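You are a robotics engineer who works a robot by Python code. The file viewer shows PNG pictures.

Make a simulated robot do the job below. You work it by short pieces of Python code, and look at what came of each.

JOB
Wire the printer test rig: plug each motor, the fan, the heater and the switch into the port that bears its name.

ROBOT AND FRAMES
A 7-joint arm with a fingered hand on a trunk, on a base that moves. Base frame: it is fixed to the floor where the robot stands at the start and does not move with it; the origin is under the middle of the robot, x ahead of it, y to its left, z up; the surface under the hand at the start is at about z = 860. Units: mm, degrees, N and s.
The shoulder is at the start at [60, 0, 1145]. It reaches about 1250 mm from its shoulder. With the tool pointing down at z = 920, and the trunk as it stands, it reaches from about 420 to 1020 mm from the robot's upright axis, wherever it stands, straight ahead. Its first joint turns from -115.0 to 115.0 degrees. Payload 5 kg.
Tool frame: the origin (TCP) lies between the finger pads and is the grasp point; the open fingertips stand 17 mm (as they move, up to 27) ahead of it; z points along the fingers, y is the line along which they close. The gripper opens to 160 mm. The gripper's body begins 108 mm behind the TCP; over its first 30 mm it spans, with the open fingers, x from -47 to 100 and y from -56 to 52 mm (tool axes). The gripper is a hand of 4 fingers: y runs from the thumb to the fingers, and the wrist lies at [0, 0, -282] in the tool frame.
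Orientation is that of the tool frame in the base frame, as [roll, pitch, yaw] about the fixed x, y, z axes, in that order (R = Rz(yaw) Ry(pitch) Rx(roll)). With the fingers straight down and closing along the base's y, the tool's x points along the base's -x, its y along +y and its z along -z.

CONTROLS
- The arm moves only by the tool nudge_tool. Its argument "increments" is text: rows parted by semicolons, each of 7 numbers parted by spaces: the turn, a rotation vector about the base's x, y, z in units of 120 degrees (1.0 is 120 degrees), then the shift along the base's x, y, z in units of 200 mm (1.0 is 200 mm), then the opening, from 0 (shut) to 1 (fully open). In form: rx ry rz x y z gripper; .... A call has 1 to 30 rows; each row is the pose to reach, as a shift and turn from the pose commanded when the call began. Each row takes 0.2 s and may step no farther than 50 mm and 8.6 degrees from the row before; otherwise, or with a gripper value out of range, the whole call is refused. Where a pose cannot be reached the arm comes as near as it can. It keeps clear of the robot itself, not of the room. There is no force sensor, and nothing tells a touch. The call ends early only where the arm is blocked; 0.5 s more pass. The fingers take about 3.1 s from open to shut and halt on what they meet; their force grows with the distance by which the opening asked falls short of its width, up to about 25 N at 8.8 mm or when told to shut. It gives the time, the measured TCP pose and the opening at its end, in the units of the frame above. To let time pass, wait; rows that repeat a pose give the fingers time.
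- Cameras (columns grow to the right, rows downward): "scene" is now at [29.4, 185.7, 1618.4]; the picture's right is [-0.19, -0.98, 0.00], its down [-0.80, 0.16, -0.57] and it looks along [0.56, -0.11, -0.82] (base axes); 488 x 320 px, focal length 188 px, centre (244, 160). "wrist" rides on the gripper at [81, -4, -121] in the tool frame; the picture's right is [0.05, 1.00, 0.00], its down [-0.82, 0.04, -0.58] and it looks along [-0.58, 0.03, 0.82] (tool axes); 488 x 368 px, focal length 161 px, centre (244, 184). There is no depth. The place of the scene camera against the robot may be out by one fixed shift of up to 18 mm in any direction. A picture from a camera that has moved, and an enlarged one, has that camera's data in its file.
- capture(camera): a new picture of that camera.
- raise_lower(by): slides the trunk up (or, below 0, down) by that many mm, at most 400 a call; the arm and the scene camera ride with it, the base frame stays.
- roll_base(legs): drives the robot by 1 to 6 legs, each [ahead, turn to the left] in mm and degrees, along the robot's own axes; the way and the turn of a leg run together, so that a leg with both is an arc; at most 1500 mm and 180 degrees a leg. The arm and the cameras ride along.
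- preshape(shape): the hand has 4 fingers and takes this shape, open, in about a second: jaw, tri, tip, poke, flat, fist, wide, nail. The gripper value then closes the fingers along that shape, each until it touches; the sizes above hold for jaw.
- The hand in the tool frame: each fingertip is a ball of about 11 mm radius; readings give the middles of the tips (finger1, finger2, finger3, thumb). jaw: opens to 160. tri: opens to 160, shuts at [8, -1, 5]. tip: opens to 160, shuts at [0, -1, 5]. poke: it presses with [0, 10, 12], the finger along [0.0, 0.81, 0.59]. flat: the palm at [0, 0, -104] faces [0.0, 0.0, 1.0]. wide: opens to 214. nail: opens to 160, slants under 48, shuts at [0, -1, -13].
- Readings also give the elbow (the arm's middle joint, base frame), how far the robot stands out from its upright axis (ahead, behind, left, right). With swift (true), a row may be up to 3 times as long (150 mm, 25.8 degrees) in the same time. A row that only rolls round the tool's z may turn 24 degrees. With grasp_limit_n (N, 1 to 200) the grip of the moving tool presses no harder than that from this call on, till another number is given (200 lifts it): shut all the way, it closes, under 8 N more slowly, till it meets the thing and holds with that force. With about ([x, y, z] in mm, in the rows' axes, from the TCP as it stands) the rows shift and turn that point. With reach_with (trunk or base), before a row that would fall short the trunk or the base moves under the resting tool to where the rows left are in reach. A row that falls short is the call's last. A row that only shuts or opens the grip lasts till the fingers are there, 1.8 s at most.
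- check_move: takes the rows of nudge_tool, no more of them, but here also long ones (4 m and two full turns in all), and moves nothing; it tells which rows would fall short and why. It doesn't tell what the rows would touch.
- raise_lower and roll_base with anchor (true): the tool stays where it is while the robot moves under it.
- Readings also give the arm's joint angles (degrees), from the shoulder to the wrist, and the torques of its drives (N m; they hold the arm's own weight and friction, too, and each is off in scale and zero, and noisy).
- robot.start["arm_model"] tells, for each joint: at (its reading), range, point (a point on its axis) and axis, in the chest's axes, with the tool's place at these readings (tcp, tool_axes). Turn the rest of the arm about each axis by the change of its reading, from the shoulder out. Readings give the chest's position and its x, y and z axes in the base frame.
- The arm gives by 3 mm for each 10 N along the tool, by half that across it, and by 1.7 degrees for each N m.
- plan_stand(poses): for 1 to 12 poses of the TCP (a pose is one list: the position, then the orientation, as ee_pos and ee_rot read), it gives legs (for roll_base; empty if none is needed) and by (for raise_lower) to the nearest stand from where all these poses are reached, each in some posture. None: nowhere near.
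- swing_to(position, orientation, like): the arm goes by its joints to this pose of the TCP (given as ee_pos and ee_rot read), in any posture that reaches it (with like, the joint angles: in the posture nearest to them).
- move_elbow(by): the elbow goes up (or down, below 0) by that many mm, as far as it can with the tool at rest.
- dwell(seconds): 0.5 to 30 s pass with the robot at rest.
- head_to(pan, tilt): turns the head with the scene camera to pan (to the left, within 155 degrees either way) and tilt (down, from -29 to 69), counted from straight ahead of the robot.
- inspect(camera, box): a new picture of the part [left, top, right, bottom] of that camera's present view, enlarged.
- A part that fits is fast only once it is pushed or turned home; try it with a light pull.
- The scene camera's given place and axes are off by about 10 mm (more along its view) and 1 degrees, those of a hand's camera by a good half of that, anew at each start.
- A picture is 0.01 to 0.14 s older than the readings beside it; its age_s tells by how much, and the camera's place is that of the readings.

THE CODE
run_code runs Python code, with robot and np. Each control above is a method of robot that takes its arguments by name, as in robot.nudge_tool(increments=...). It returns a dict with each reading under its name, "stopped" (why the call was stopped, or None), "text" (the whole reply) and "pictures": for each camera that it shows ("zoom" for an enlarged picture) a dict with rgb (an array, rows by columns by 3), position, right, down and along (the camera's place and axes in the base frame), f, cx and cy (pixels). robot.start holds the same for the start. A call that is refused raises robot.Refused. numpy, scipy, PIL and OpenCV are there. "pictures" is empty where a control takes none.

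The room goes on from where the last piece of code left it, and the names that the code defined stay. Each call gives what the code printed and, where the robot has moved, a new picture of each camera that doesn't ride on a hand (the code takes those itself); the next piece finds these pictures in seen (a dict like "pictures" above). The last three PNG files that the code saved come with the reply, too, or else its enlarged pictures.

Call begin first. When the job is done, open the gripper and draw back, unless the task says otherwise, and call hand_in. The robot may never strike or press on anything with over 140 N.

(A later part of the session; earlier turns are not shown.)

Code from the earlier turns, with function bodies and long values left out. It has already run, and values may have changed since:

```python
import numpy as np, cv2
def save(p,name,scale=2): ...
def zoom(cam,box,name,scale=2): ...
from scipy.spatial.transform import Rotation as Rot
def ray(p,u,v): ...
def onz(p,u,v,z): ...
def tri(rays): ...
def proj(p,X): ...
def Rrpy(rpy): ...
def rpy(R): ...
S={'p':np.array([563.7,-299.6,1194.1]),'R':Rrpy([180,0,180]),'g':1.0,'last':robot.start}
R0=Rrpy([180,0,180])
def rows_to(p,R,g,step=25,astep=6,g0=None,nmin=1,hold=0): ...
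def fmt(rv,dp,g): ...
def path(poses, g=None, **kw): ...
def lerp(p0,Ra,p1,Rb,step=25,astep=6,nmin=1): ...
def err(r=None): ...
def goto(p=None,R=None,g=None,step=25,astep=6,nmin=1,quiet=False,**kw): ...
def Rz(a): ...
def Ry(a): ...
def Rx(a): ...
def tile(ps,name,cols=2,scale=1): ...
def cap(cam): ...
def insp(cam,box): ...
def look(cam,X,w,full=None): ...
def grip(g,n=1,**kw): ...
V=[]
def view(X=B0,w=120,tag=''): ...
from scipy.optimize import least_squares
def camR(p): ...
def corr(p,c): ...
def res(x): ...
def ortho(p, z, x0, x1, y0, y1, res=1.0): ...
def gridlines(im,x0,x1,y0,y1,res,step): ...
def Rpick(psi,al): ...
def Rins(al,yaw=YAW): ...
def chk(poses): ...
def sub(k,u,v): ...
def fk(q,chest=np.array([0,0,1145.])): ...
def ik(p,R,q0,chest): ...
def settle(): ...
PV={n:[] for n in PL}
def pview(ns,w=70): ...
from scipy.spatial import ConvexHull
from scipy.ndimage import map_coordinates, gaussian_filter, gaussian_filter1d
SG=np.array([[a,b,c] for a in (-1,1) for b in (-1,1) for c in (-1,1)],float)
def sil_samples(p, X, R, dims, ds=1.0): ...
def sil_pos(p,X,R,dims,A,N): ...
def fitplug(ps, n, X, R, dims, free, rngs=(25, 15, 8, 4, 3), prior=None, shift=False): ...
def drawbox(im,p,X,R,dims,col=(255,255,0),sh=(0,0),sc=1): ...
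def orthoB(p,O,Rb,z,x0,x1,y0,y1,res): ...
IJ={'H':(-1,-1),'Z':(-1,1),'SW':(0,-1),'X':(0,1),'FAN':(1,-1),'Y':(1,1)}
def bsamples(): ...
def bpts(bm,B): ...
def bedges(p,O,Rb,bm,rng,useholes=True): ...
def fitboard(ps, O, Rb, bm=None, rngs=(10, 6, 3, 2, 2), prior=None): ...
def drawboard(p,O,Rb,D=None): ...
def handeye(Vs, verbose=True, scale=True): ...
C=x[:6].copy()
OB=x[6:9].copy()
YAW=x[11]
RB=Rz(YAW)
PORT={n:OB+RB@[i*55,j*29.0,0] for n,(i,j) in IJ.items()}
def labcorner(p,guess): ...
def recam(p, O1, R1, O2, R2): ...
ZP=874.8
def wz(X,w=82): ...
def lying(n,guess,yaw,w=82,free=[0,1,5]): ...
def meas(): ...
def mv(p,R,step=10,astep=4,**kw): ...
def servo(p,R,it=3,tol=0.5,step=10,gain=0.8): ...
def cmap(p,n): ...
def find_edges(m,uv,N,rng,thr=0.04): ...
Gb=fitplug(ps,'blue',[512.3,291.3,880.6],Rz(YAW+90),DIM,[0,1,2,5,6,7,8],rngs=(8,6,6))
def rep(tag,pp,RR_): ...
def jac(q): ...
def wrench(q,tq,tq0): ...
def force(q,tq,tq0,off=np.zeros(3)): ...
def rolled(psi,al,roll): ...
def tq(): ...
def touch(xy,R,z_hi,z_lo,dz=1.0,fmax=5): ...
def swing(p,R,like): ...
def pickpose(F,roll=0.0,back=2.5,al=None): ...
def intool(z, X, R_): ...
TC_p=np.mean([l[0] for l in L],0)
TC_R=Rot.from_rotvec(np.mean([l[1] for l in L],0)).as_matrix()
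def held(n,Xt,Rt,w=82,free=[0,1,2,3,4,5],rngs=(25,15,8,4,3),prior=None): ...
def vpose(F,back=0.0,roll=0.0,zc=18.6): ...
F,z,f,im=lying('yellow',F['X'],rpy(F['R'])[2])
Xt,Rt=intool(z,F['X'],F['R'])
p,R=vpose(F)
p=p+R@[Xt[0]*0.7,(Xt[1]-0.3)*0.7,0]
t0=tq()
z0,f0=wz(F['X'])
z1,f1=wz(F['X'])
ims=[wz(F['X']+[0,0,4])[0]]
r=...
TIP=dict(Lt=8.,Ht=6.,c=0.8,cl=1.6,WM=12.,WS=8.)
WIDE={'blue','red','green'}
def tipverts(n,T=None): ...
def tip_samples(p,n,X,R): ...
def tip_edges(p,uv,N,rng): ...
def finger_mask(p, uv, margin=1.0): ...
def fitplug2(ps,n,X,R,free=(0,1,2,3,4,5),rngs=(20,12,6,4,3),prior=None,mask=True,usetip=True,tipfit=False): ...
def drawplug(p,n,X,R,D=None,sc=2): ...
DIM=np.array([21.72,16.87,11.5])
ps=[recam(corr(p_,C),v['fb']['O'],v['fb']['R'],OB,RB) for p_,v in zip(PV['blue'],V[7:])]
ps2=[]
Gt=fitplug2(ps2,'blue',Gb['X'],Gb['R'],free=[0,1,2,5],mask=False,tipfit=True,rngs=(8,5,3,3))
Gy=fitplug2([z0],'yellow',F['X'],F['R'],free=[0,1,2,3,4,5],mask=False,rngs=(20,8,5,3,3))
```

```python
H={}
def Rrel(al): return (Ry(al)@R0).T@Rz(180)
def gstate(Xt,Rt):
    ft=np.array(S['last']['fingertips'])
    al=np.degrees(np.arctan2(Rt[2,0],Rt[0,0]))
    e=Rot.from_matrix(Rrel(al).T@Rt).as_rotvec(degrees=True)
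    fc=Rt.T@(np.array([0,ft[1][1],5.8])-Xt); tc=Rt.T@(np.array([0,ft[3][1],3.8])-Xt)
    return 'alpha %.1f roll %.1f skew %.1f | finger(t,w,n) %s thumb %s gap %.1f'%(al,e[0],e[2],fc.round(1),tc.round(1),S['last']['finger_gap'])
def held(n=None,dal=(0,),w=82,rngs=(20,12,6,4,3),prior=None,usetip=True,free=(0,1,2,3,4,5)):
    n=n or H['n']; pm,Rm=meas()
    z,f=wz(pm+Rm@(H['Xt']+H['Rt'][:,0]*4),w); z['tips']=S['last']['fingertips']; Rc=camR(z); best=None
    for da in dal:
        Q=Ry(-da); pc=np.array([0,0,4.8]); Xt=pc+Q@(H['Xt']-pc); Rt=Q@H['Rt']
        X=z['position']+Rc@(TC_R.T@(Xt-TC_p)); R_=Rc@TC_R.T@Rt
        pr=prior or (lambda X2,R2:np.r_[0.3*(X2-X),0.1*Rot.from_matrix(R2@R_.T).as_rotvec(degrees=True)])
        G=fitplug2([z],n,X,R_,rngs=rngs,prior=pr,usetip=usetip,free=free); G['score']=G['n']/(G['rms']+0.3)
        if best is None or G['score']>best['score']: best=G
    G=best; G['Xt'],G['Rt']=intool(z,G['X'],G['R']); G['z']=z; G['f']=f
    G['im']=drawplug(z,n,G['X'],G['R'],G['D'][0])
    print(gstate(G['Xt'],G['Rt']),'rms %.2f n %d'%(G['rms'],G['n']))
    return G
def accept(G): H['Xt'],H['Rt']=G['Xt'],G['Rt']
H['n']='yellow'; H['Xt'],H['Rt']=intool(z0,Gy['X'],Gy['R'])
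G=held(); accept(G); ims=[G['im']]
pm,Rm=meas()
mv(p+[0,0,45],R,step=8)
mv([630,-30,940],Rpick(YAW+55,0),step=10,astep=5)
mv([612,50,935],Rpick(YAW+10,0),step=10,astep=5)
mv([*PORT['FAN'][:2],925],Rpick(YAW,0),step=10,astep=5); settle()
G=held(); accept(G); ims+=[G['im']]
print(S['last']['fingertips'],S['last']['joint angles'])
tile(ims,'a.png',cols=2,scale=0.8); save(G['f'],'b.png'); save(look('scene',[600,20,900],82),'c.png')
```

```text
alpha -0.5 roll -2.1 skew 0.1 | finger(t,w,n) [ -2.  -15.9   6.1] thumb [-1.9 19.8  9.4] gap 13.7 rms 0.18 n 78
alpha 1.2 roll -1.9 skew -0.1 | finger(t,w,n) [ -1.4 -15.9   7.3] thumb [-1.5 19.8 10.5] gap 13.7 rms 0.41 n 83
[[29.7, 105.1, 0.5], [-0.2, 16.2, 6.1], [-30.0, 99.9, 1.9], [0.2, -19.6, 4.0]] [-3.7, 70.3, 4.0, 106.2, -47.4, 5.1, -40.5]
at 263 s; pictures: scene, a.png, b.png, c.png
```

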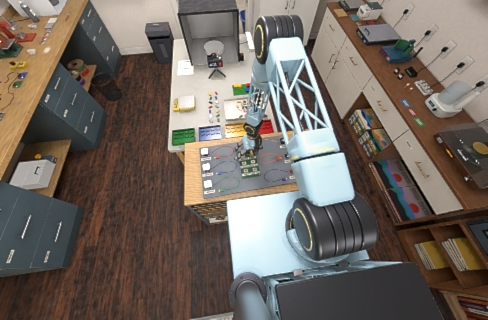

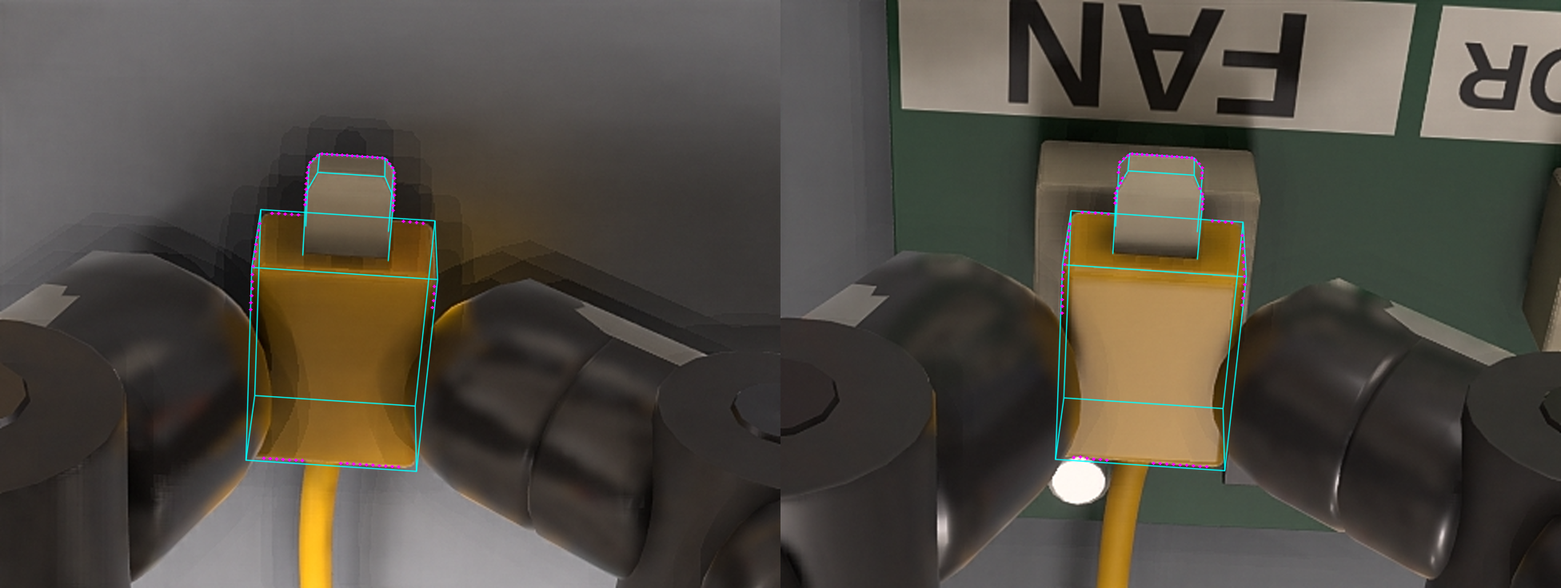

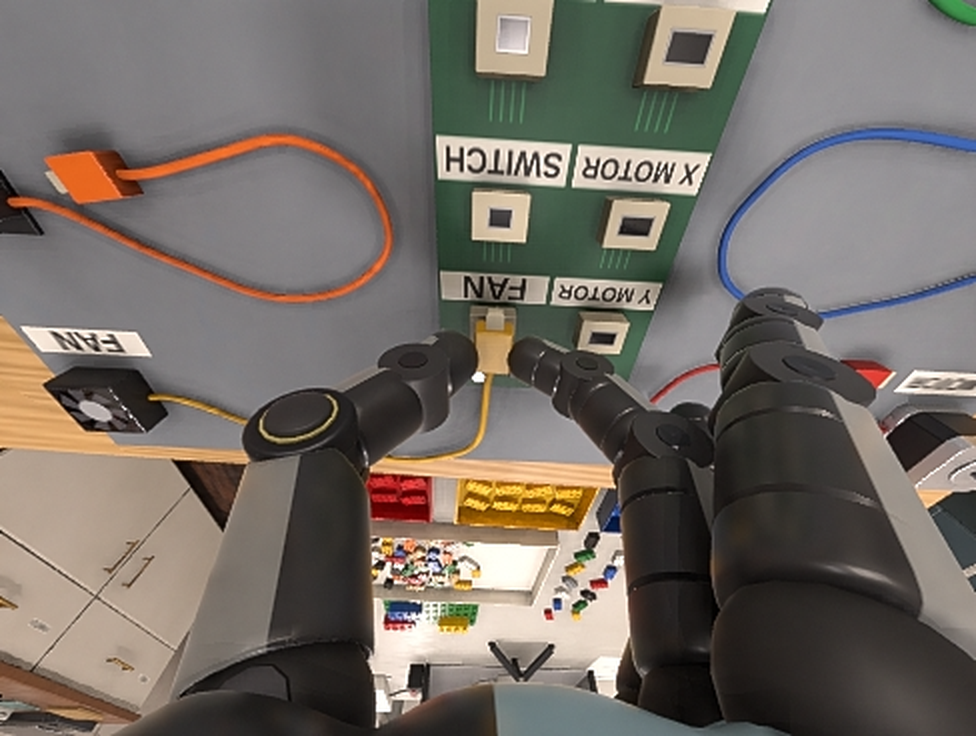

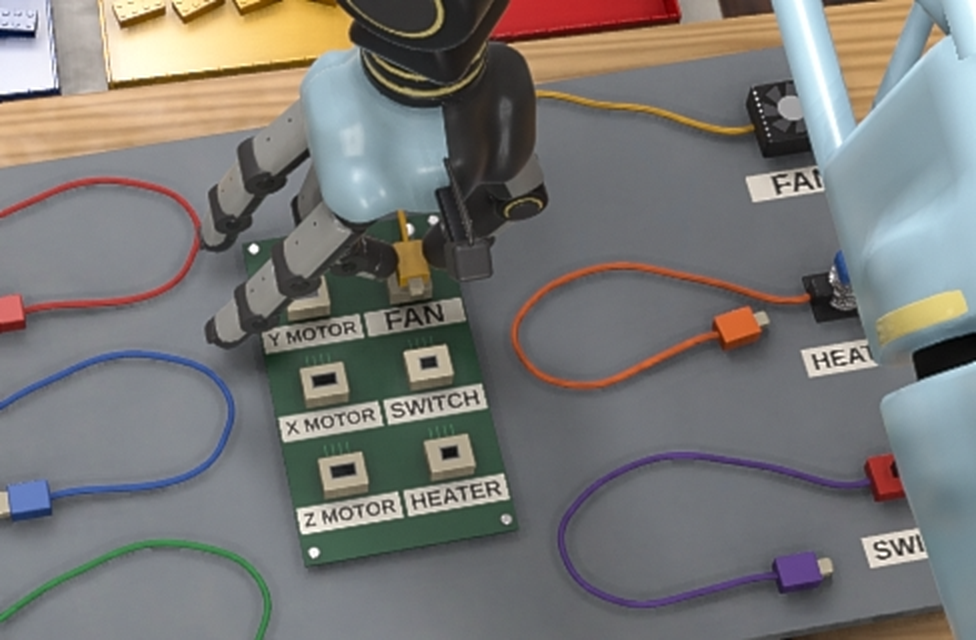

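```python
PC=np.array([0,-1.7,4.8])
def tcp_for(Pw,R,loc=None): return np.array(Pw,float)-R@(PC if loc is None else loc)
def frc(): return force(S['last']['joint angles'],tq(),t0)
R=rolled(YAW,0,4)
Pp=PORT['FAN']+RB@[0,-1.2,0]
def pin(h,R): return tcp_for(Pp+[0,0,h],R)
mv(pin(19,R),R,step=4); settle(); t0=tq(); rep('start',pin(19,R),R)
ims=[]
for h in np.arange(16,3,-1.0):
    mv(pin(h,R),R); Fz=frc(); print(h,meas()[0]-pin(h,R),Fz,S['last']['finger_gap'])
    if Fz[2]>14 or h<=7: break
G=held(); ims.append(G['im'])
tile(ims+[cv2.resize(look('scene',Pp,40)['rgb'],None,fx=2,fy=2)],'a.png',cols=2,scale=0.8)
```

```text
start e [-0.58 -0.45  0.93] er [-0.1  -0.1  -0.37] tq [1.56, -45.02, 6.0, -4.99, 0.14, -0.01, 0.01]
16.0 [-0.58  0.85  0.33] [-0.3  -0.08  0.44] 13.7
15.0 [ 0.82  0.45 -0.87] [-0.13  0.04 -0.16] 13.7
14.0 [0.82 0.45 0.23] [-0.18  0.1   1.71] 13.7
13.0 [1.32 0.35 0.83] [-0.95  0.18  3.48] 14.1
12.0 [ 0.02 -0.55  1.13] [-0.31  0.93  2.6 ] 14.2
11.0 [0.52 0.05 2.03] [0.83 0.57 4.03] 14.1
10.0 [ 0.72 -0.05  2.83] [-0.01  0.2   5.19] 14.2
9.0 [-0.18  0.15  3.43] [ 1.06 -0.38  7.45] 14.6
8.0 [0.12 0.05 4.03] [-0.9   0.07  8.73] 14.5
7.0 [ 1.22 -0.35  4.23] [-1.04  0.04  7.99] 14.5
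alpha 0.6 roll 3.6 skew 1.2 | finger(t,w,n) [ -2.2 -15.6   4.3] thumb [-1.4 22.1  3.9] gap 14.5 rms 0.61 n 94
at 269 s; pictures: scene, a.png
```

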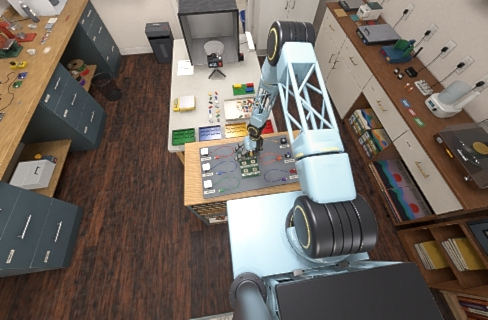

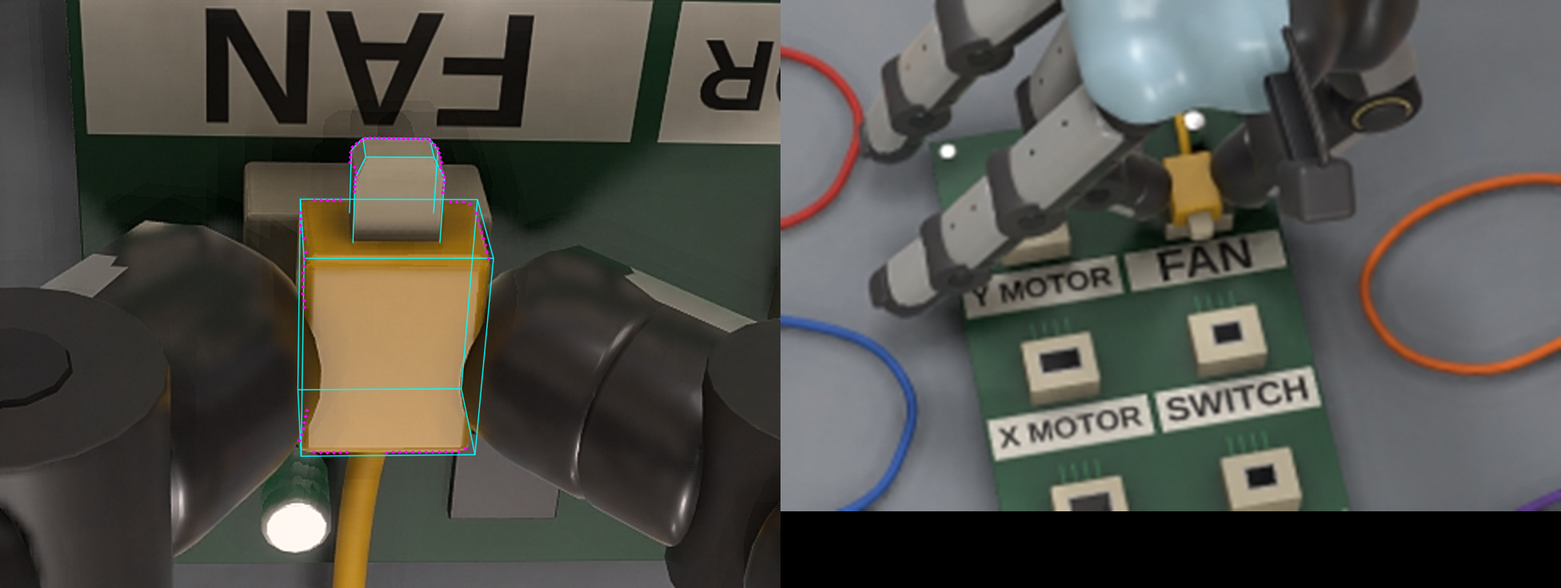

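```python
accept(G)
PC=np.array([0,0.3,4.9]); RHO=-3.3
def RP(psi,al,roll=0):
    R=Rz(psi)@Ry(al)@R0@Rx(RHO)
    return Rot.from_rotvec(np.cross(R[:,1],[0,0,1])*roll,degrees=True).as_matrix()@R
def pinch_now(): return S['p']+S['dp']+S['R']@PC
def mvp(P,R,step=10,astep=4,**kw):
    # move the pinch point in a straight line while turning about it
    Rc=Rot.from_rotvec(-S['dr'],degrees=True).as_matrix()@R
    L=lerp(S['p']+S['R']@PC,S['R'],np.array(P,float)-S['dp'],Rc,step,astep)
    return path([(p_-R_@PC,R_) for p_,R_ in L],**kw)
def pmeas(): pm,Rm=meas(); return pm+Rm@PC
mvp(pinch_now()+[0,0,12],RP(YAW,0),step=3)
PSI=YAW+45; tdir=Rz(PSI)@[-1,0,0]
corner=PORT['FAN']+RB@[-10,-12,0]; Pp=corner-4*tdir
mvp(Pp+[0,0,16],RP(PSI,0),step=5,astep=5); settle(); t0=tq(); print(pmeas()-Pp)
G=held(); accept(G); print('plug-corner in plug axes',G['R'].T@(G['X']-corner))
tile([G['im'],cv2.resize(look('scene',Pp,40)['rgb'],None,fx=2,fy=2)],'a.png',cols=2,scale=0.8)
```

```text
[ 0.94  0.08 14.56]
alpha -1.1 roll 3.3 skew 0.5 | finger(t,w,n) [ -2.3 -16.1   4.8] thumb [-2.  21.6  4.6] gap 14.4 rms 0.42 n 86
plug-corner in plug axes [-3.18  1.13 11.48]
at 273 s; pictures: scene, a.png
```

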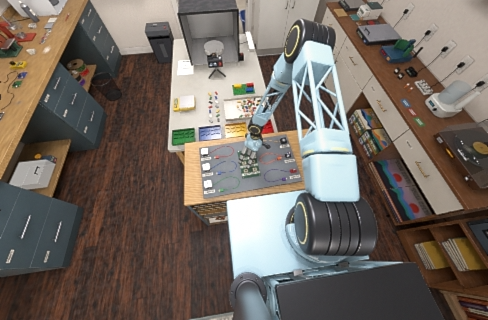

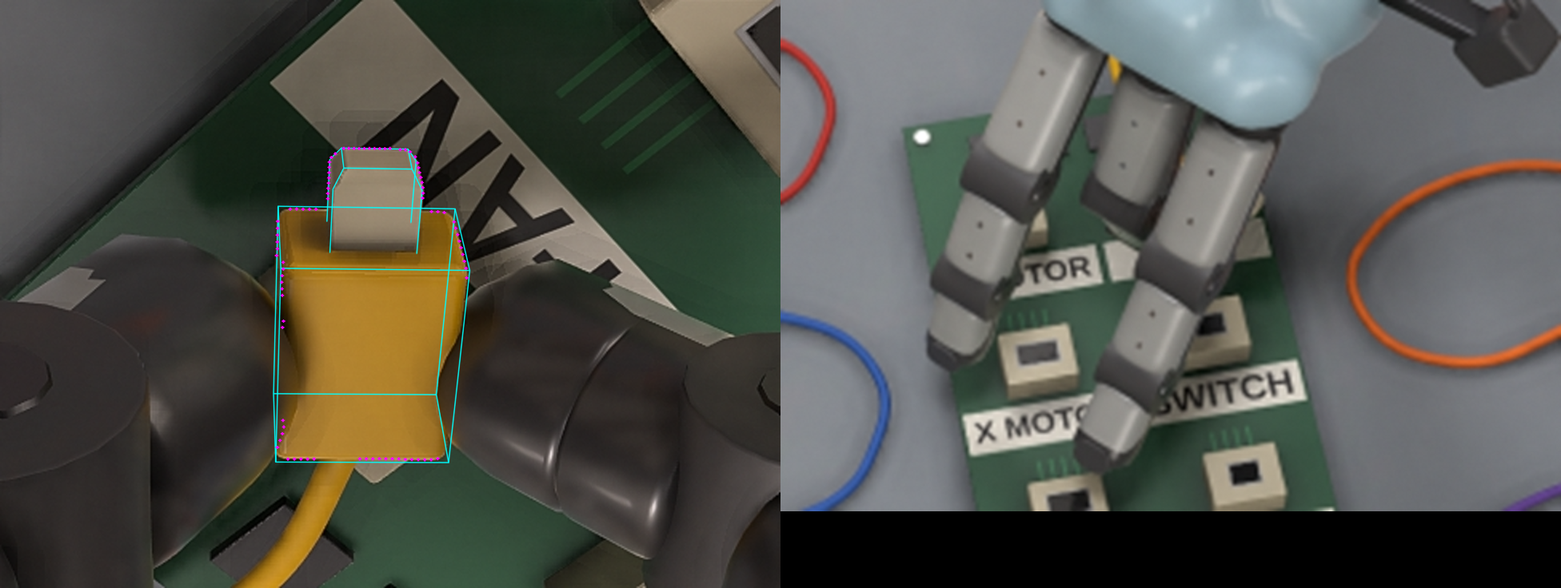

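```python
Pp=corner-3.2*tdir
for h in np.arange(12,1.5,-1.0):
    mvp(Pp+[0,0,h],RP(PSI,0)); Fz=frc(); hm=pmeas()-Pp; print(h,hm,Fz,S['last']['finger_gap'])
    if Fz[2]>14 or hm[2]<7.3: break
G=held(); accept(G); ims=[G['im']]
h0=hm[2]-1.5
mvp(Pp+[0,0,h0],RP(PSI,0)); print(h0,pmeas()-Pp,frc())
for al in (8,16):
    mvp(Pp+[0,0,h0],RP(PSI,al),astep=2); print(al,pmeas()-Pp,frc(),S['last']['fingertips'])
    G=held(dal=(0,8)); accept(G); ims.append(G['im'])
tile(ims,'a.png',cols=2,scale=0.8)
```

```text
12.0 [-2.02  0.77 11.86] [-0.21 -0.22 -0.19] 14.4
11.0 [-0.32 -0.83 11.26] [ 0.   -0.28  0.24] 14.4
10.0 [0.98 0.67 9.86] [-1.01 -0.84  3.22] 14.4
9.0 [0.88 0.67 9.76] [-0.96 -0.61  4.38] 14.5
8.0 [1.08 0.57 9.76] [-0.72 -0.44  4.87] 14.6
7.0 [1.08 0.57 9.66] [-1.41 -0.5   7.89] 14.6
6.0 [0.08 0.77 9.16] [-0.79  1.2   6.78] 14.9
5.0 [0.18 1.27 8.16] [-0.95  1.56  8.19] 14.9
4.0 [-0.22  0.67  8.26] [-1.17  0.08  8.49] 15.0
3.0 [ 0.98 -0.33  6.76] [-1.09  1.39  8.1 ] 15.0
alpha -0.4 roll 3.2 skew 0.2 | finger(t,w,n) [ -2.2 -15.    0.4] thumb [-2.1 21.1  0.4] gap 15.0 rms 0.26 n 85
5.263641802660004 [-1.31 -0.53  7.46] [0.16 0.89 4.62]
8 [ 0.21 -0.12  7.41] [-0.51 -1.59  1.19] [[29.7, 105.1, 0.5], [0.0, 15.9, 6.2], [-30.0, 99.9, 1.9], [0.4, -20.0, 3.2]]
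alpha 5.9 roll 3.1 skew 0.5 | finger(t,w,n) [ -2.5 -15.6   0.7] thumb [-2.4 20.3  0.7] gap 14.9 rms 0.26 n 84
16 [-0.74  1.88  6.46] [ 0.21  0.43 -4.97] [[29.7, 105.1, 0.5], [0.0, 15.9, 6.2], [-30.0, 99.9, 1.9], [0.4, -20.0, 3.2]]
alpha 6.5 roll 1.5 skew -0.0 | finger(t,w,n) [ -1.3 -15.5   1.8] thumb [-1.5 20.4  2.8] gap 14.7 rms 0.37 n 83
at 281 s; pictures: scene, a.png
```

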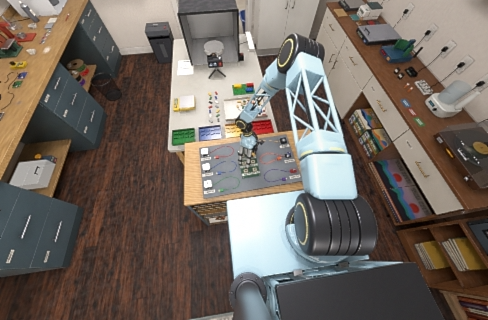

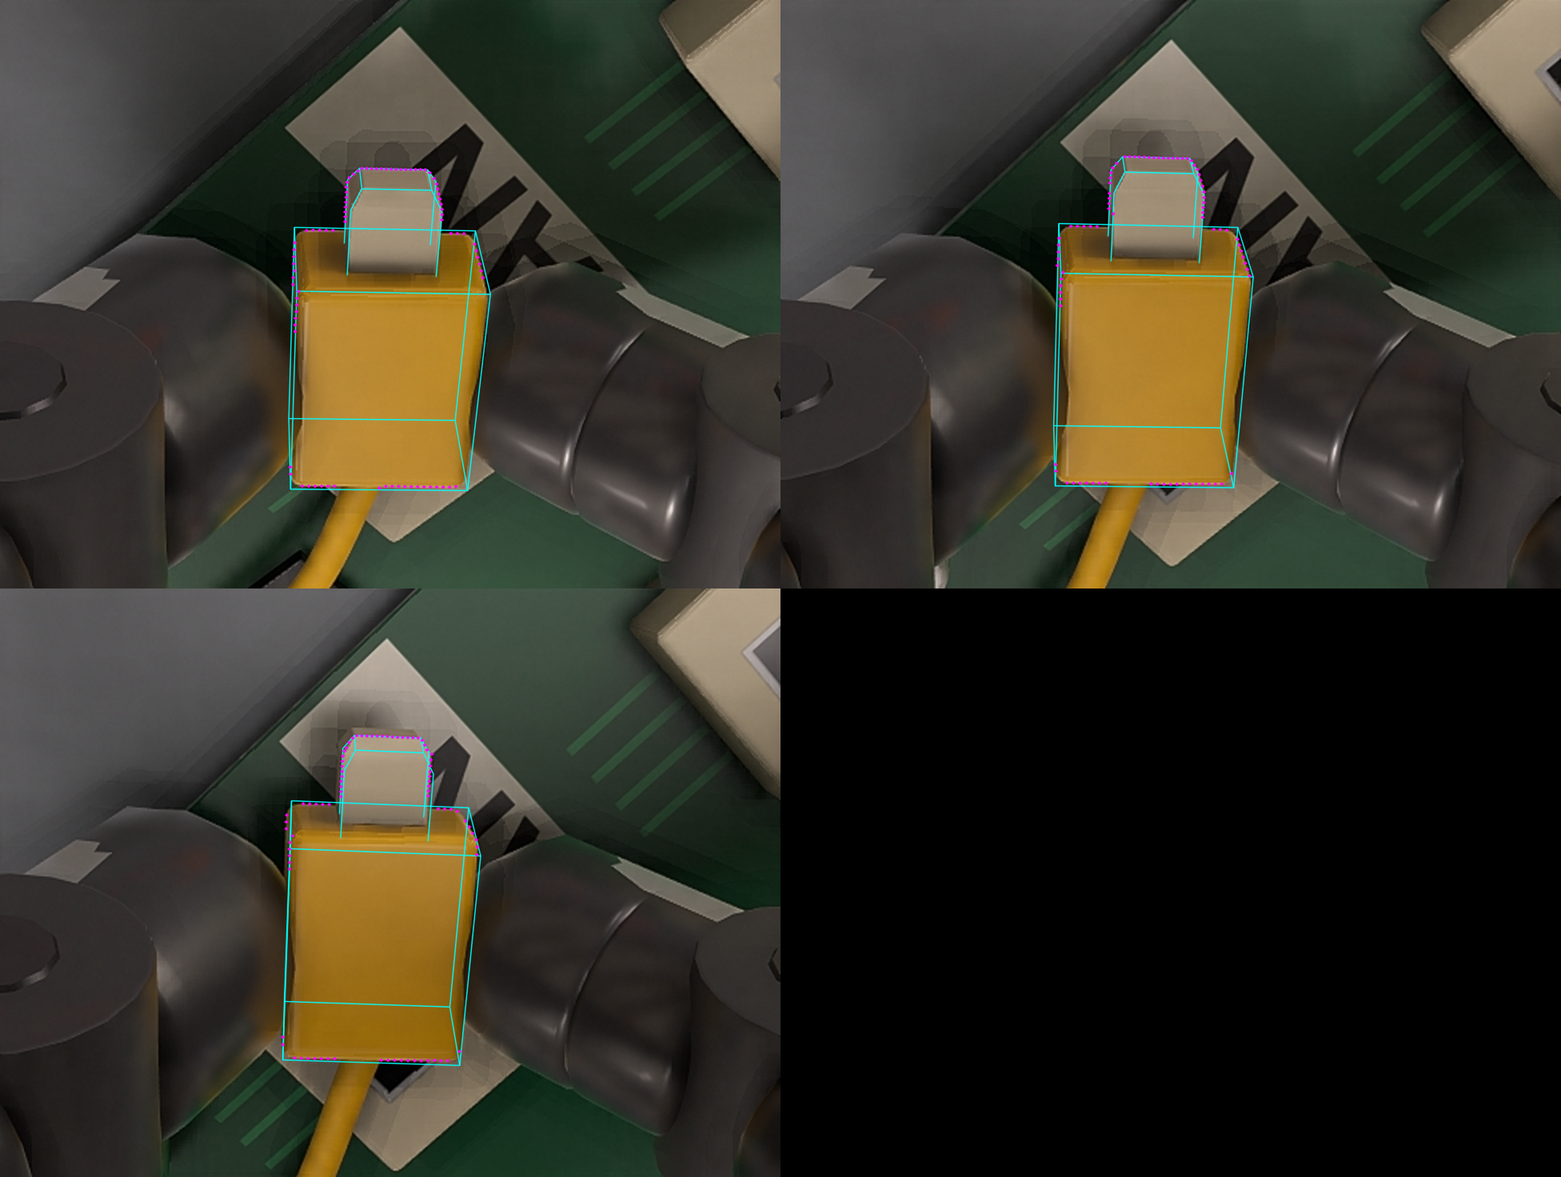

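```python
for al,ro in ((24,2),(32,3),(38,4),(44,4)):
    mvp(Pp+[0,0,6.3],RP(PSI,al,ro),astep=2); pm,Rm=meas(); ft=np.array(S['last']['fingertips'])
    print(al,pmeas()-Pp,'f3',pm+Rm@ft[2],S['last']['finger_gap'],Rot.from_matrix(Rm@S['R'].T).as_rotvec(degrees=True))
mvp(Pp+[0,0,30],RP(PSI,44,0),step=5); settle()
G=held(dal=(28,34,40)); 
tile([G['im'],cv2.resize(G['f']['rgb'],None,fx=2,fy=2)],'a.png',cols=2,scale=0.8)
```

```text
24 [0.12 0.53 8.71] f3 [554.03 151.07 900.92] 14.6 [-0.04  0.05 -0.17]
32 [-0.   -0.27  8.52] f3 [553.09 149.74 898.05] 14.6 [ 0.07 -0.32 -0.12]
38 [0.46 0.37 6.14] f3 [552.99 149.98 894.48] 13.5 [ 0.01 -0.06 -0.34]
44 [-0.96  1.44  7.56] f3 [549.75 149.72 892.77] 13.5 [-0.02 -0.2   0.15]
alpha 33.1 roll -0.5 skew 0.9 | finger(t,w,n) [ -2.4 -15.   -1.2] thumb [-2.9 20.3  0.8] gap 13.5 rms 0.33 n 104
at 287 s; pictures: scene, a.png
```

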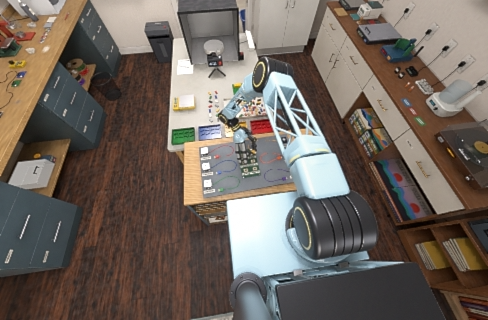

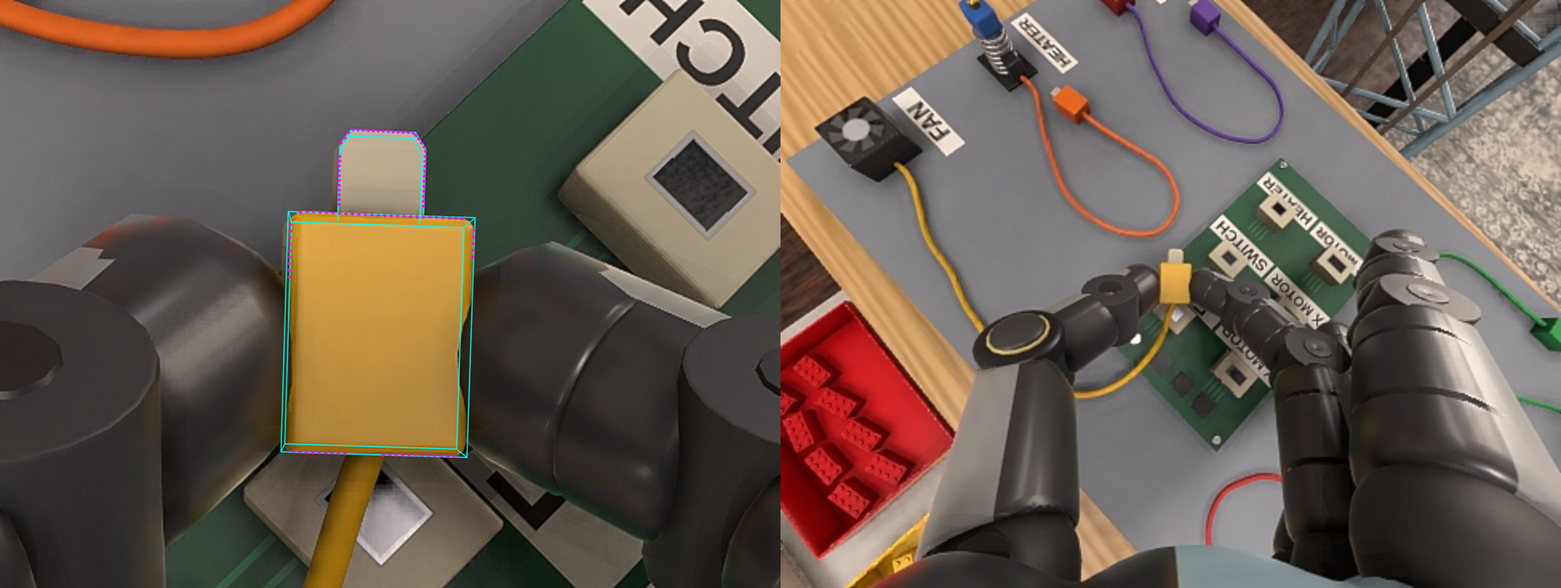

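```python
accept(G); H['Rt']=Rrel(36)@Rx(3.3)
AI=58
RI=RP(YAW,AI-90)
def PB(n,x,y,z): return PORT[n]+RB@np.array([x,y,z],float)
mvp(PB('FAN',10,-5,38),RP(YAW+15,0),step=8,astep=5)
mvp(PB('FAN',24,0,30),RI,step=8,astep=5); settle()
print(S['last']['joint angles'],S['last']['fingertips'],pmeas()-PB('FAN',24,0,30))
G=held(dal=(-4,0,4))
print('plug axis',G['R'][:,0],'tip end rel port',RB.T@(G['X']+G['R'][:,0]*18.86-PORT['FAN']))
tile([G['im'],cv2.resize(G['f']['rgb'],None,fx=2,fy=2)],'a.png',cols=2,scale=0.8); save(look('scene',[600,20,900],82),'c.png')
```

```text
[-27.8, 77.3, -19.4, 119.3, -11.4, -47.5, -54.8] [[29.9, 107.8, -3.0], [0.1, 16.0, 6.3], [-29.8, 108.4, -2.0], [0.0, -19.2, 3.7]] [-0.53 -0.19 -0.01]
alpha 30.7 roll 4.1 skew 0.9 | finger(t,w,n) [ -3.1 -15.1   0.8] thumb [-3.5 20.2 -0. ] gap 11.8 rms 0.22 n 86
plug axis [-0.46 -0.01 -0.89] tip end rel port [13.96  0.02 11.08]
at 293 s; pictures: scene, a.png, c.png
```

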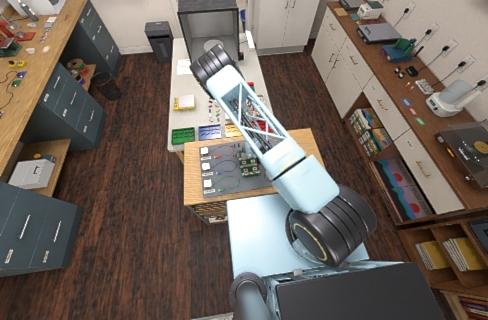

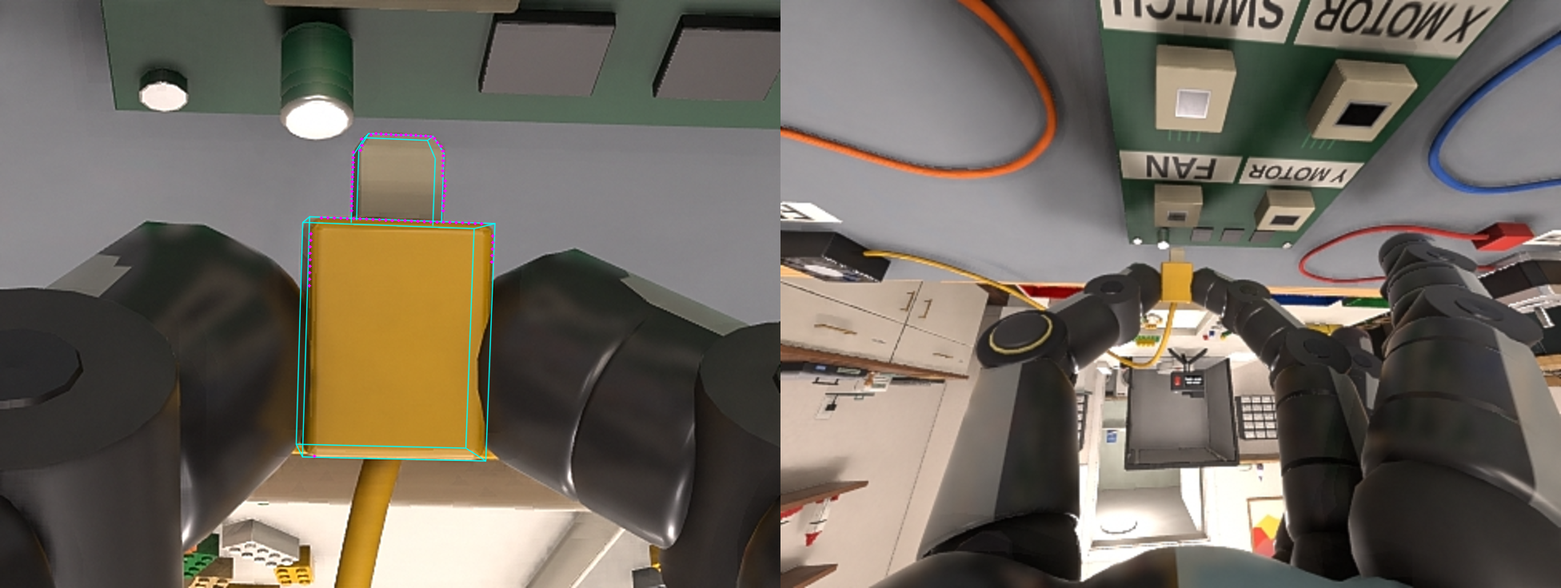

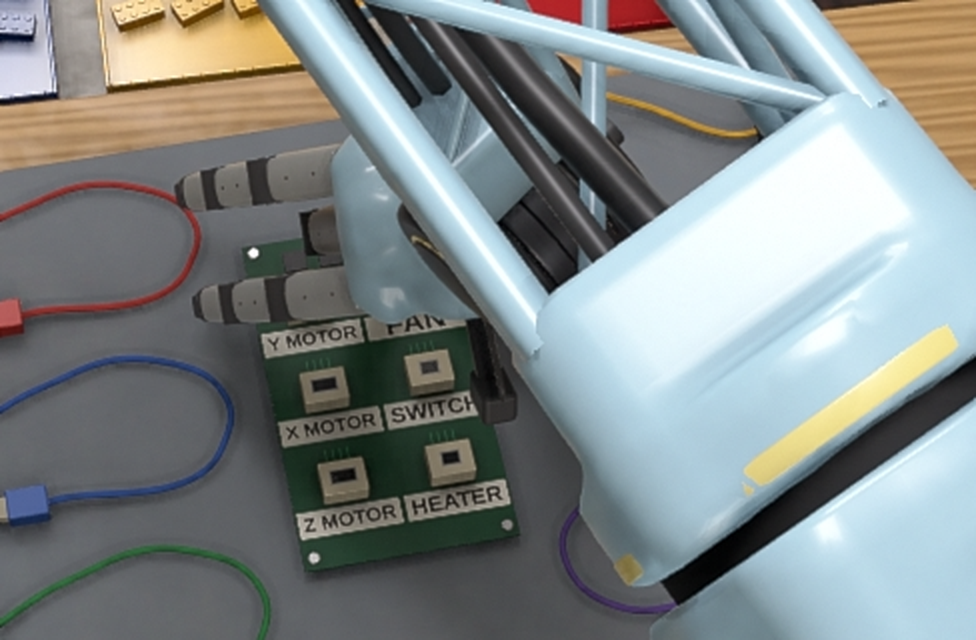

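```python
accept(G)
def rel(G,n):
    e=RB.T@(G['X']+G['R'][:,0]*18.86-PORT[n]); a=RB.T@G['R'][:,0]; w=RB.T@G['R'][:,1]
    print('  tip end',e,'lean x %.1f y %.1f yaw %.1f'%(np.degrees(np.arcsin(a[0])),np.degrees(np.arcsin(a[1])),np.degrees(np.arctan(-w[0]/w[1]))),'pinch',RB.T@(pmeas()-PORT[n]))
    return e
grip(0.03,1,grasp_limit_n=5)
mvp(PB('FAN',25.5,0,22),RI,step=4); mvp(PB('FAN',25.5,0,15.7),RI,step=2); settle(); t0=tq()
ims=[]
for x_ in (20,15):
    mvp(PB('FAN',x_,0,15.7),RI,step=1.5); settle(); print(frc())
    G=held(dal=(5,10,15)); accept(G); rel(G,'FAN'); ims.append(G['im'])
tile(ims,'a.png',cols=2,scale=0.8)
```

```text
gap 10.9 [[29.8, 103.9, 0.4], [0.1, 16.0, 6.3], [-30.1, 106.8, -2.4], [0.0, -19.2, 3.7]]
[ 1.77  0.38 -0.97]
alpha 39.7 roll 2.1 skew 1.6 | finger(t,w,n) [ -5.  -14.9   1.4] thumb [-5.3 20.8  1.7] gap 12.4 rms 0.16 n 49
  tip end [15.01  2.37 -4.82] lean x -18.4 y 0.4 yaw 0.2 pinch [20.14  1.39 15.99]
[ 1.53  0.11 -2.25]
alpha 57.0 roll -0.5 skew 0.9 | finger(t,w,n) [ -2.8 -12.1   0.6] thumb [-3.9 19.8  2. ] gap 12.6 rms 0.21 n 61
  tip end [14.89  2.47 -6.78] lean x -1.2 y 1.7 yaw 2.1 pinch [15.12  1.12 15.99]
at 299 s; pictures: scene, a.png
```

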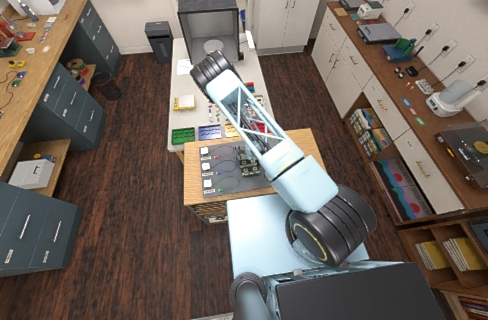

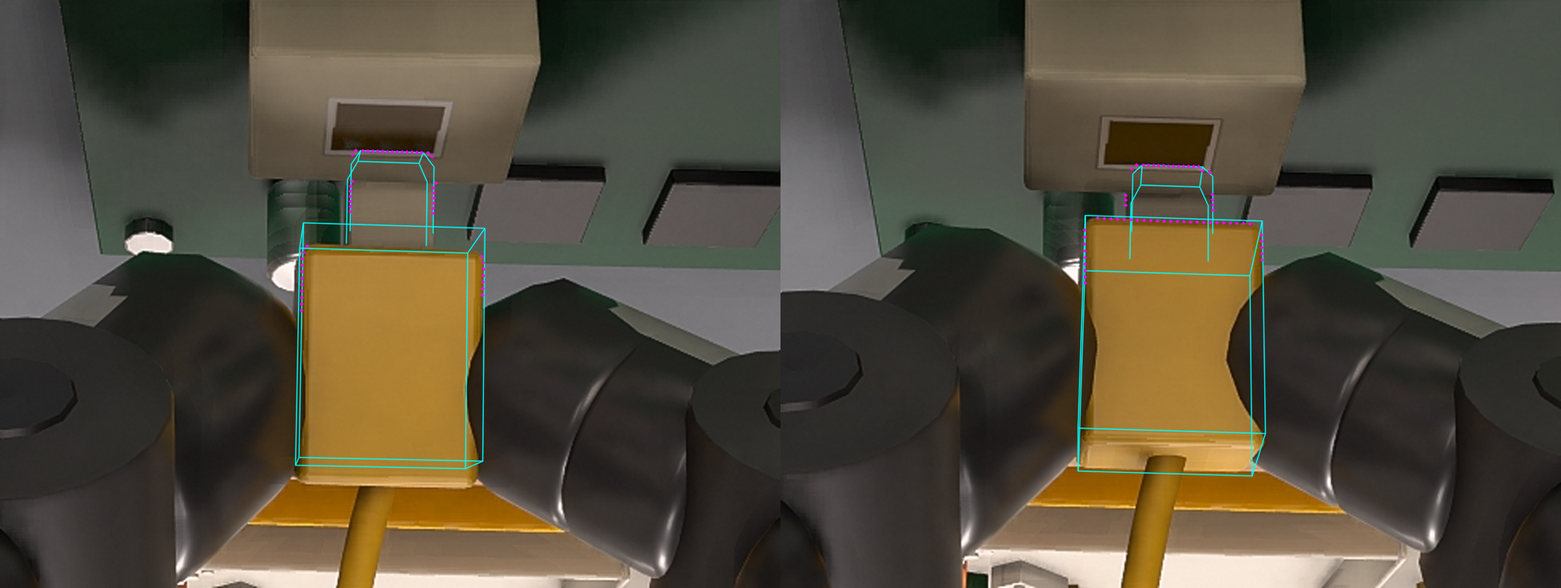

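```python
print(S['last']['fingertips'])
mvp(PB('FAN',15.5,0,15.7),RI); mvp(PB('FAN',15.5,0,30),RI,step=3); settle(); print(S['last']['fingertips'])
H['Rt']=Rrel(52)@Rx(3.3); H['Xt']=PC+H['Rt']@[3,0,-2]
G=held(dal=(-6,0,6)); rel(G,'FAN')
tile([G['im'],cv2.resize(G['z']['rgb'],None,fx=2,fy=2,interpolation=cv2.INTER_CUBIC)],'a.png',cols=2,scale=0.8)
```

```text
[[29.4, 101.4, 1.1], [-0.6, 13.8, 6.0], [-30.4, 99.7, 2.6], [0.6, -18.1, 3.3]]
[[29.7, 99.1, 2.3], [-0.6, 13.8, 6.0], [-30.4, 99.7, 2.6], [0.6, -18.1, 3.3]]
alpha 46.9 roll 2.2 skew 2.5 | finger(t,w,n) [ -2.2 -12.6  -1.3] thumb [-2.3 19.3 -1.2] gap 11.3 rms 0.18 n 85
  tip end [11.51  0.37  8.72] lean x -11.3 y -0.2 yaw -0.1 pinch [15.71  0.89 28.09]
at 301 s; pictures: scene, a.png
```

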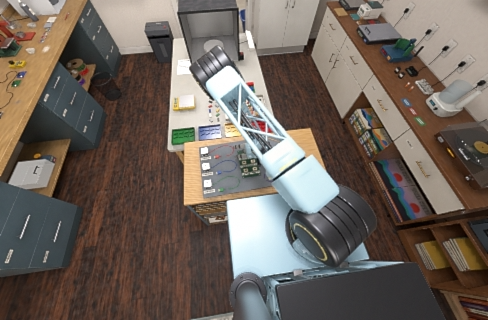

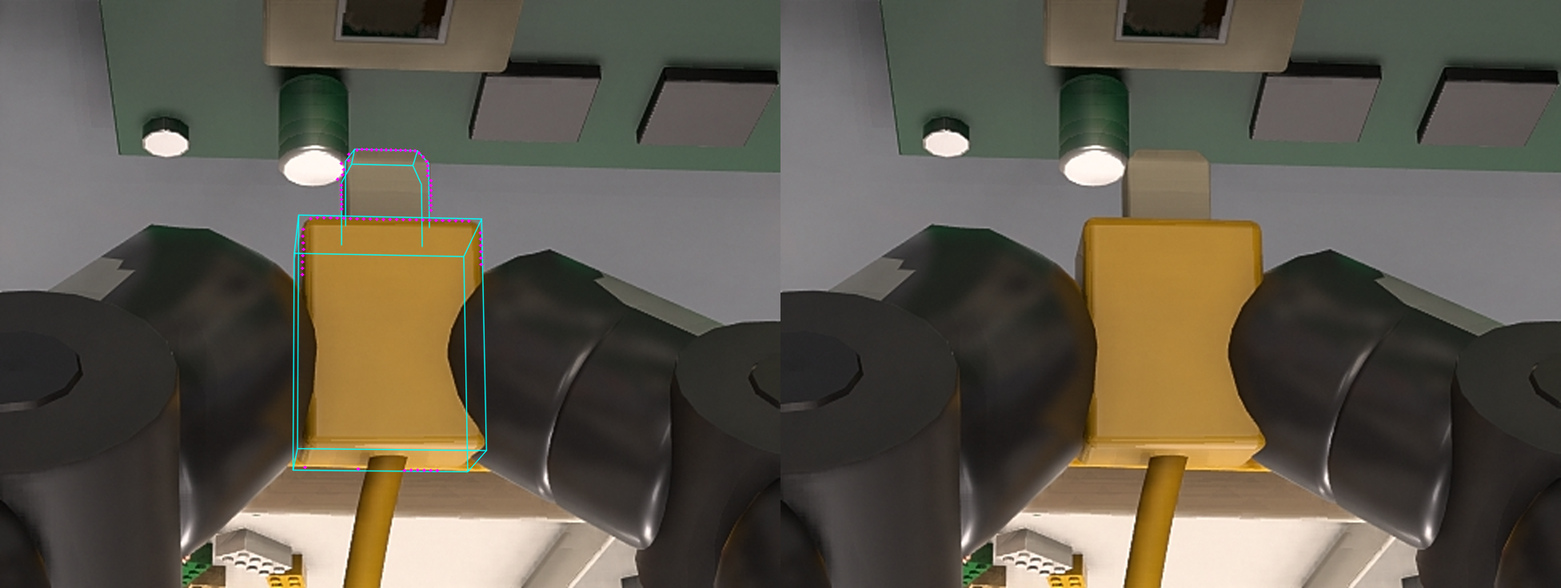

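```python
accept(G)
mvp(PB('FAN',25,-45,38),RP(YAW,-5),step=8); settle(); print(S['last']['fingertips'],S['last']['finger_gap'])
G=held(dal=(0,)); 
G2=held(dal=(0,),w=60)
tile([G2['im'],cv2.resize(G2['z']['rgb'],None,fx=2,fy=2,interpolation=cv2.INTER_CUBIC)],'a.png',cols=2,scale=0.8)
```

```text
[[29.7, 99.1, 2.3], [-0.6, 13.8, 6.0], [-30.4, 99.7, 2.6], [0.6, -18.1, 3.3]] 10.8
alpha 46.1 roll 3.6 skew 3.3 | finger(t,w,n) [ -3.3 -12.1   0.7] thumb [-2.9 19.8  0.1] gap 10.8 rms 0.14 n 89
alpha 46.2 roll 0.3 skew 2.5 | finger(t,w,n) [ -3.  -12.1  -0.2] thumb [-3.  19.8  1. ] gap 10.8 rms 0.36 n 128
at 304 s; pictures: scene, a.png
```

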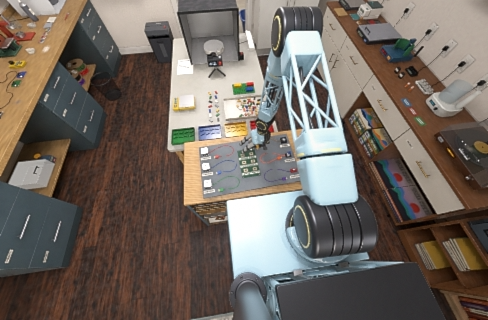

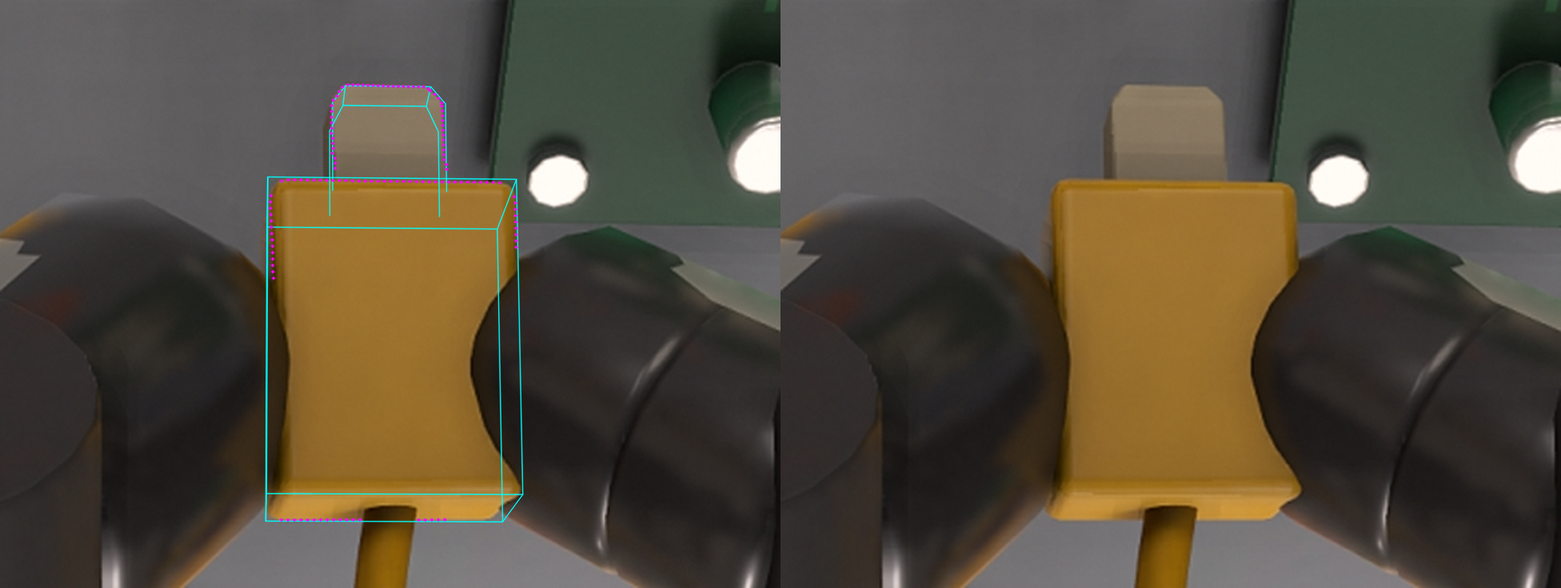

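```python
accept(G)
RPL=RB@np.array([[0,0,-1],[0,-1,0],[-1,0,0.]]).T
print(RPL)
def Rhand(): return RPL@H['Rt'].T
def tiploc(): return H['Xt']+18.86*H['Rt'][:,0]
def mvt(n,x,y,z,R=None,step=3,astep=4,**kw):
    R=Rhand() if R is None else R
    return mvp(PB(n,x,y,z)+R@(PC-tiploc()),R,step=step,astep=astep,**kw)
def boardfix(n,f=None):
    # where the board is in the nominal frame of this robot pose
    f=f or corr(cap('wrist'),C)
    ps=[corr(look('wrist',PB(n,-25,20*(-IJ[n][1]),-8),170,f),C),corr(look('wrist',PB(n,-8,0,-4),82,f),C)]
    pr=lambda O2,R2:np.r_[0.5*(O2-OB),6*Rot.from_matrix(R2@RB.T).as_rotvec(degrees=True)]
    Fb=fitboard(ps,OB,RB,rngs=(6,4,2,1.5),prior=pr); Fb['ps']=ps
    i,j=IJ[n]; Fb['port']=Fb['O']+Fb['R']@[55*i,29*j,0]
    return Fb
def tiprel(n,Fb,Xt=None,Rt=None):
    z=Fb['ps'][0]; Rc=camR(z); Xt=H['Xt'] if Xt is None else Xt; Rt=H['Rt'] if Rt is None else Rt
    X=z['position']+Rc@(TC_R.T@(Xt-TC_p)); R_=Rc@TC_R.T@Rt
    e=Fb['R'].T@(X+18.86*R_[:,0]-Fb['port']); a=Fb['R'].T@R_[:,0]; w=Fb['R'].T@R_[:,1]
    print('  tip vs hole',e,'lean x %.1f y %.1f yaw %.1f'%(np.degrees(np.arcsin(a[0])),np.degrees(np.arcsin(a[1])),np.degrees(np.arctan(-w[0]/w[1]))),'| port shift',Fb['port']-PORT[n],'rms %.2f n %d'%(Fb['rms'],Fb['n']))
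    return e
mvt('FAN',0,0,15,step=8); mvt('FAN',0,0,6); settle(); t0=tq()
print(S['last']['joint angles'],S['last']['fingertips'])
G=held(); Fb=boardfix('FAN',G['f']); e=tiprel('FAN',Fb); tiprel('FAN',Fb,G['Xt'],G['Rt'])
tile([G['im'],cv2.resize(drawboard(Fb['ps'][0],Fb['O'],Fb['R']),None,fx=2,fy=2)],'a.png',cols=2,scale=0.8)
```

```text
[[ 0.    0.04 -1.  ]
 [ 0.   -1.   -0.04]
 [-1.    0.    0.  ]]
[-31.2, 84.9, -19.7, 122.8, -1.1, -68.4, -57.2] [[29.7, 99.1, 2.3], [-0.6, 13.8, 6.0], [-30.4, 99.7, 2.6], [-0.2, -17.7, 4.7]]
alpha 44.8 roll 3.5 skew 2.7 | finger(t,w,n) [ -3.5 -11.9   0.9] thumb [-3.5 19.6  0.4] gap 10.4 rms 0.27 n 92
  tip vs hole [-0.7  -0.11  6.45] lean x 0.2 y 0.0 yaw -0.2 | port shift [ 0.99 -0.26  2.15] rms 0.25 n 138
  tip vs hole [-0.96  0.3   6.06] lean x -1.1 y 0.6 yaw 0.0 | port shift [ 0.99 -0.26  2.15] rms 0.25 n 138
at 308 s; pictures: scene, a.png
```

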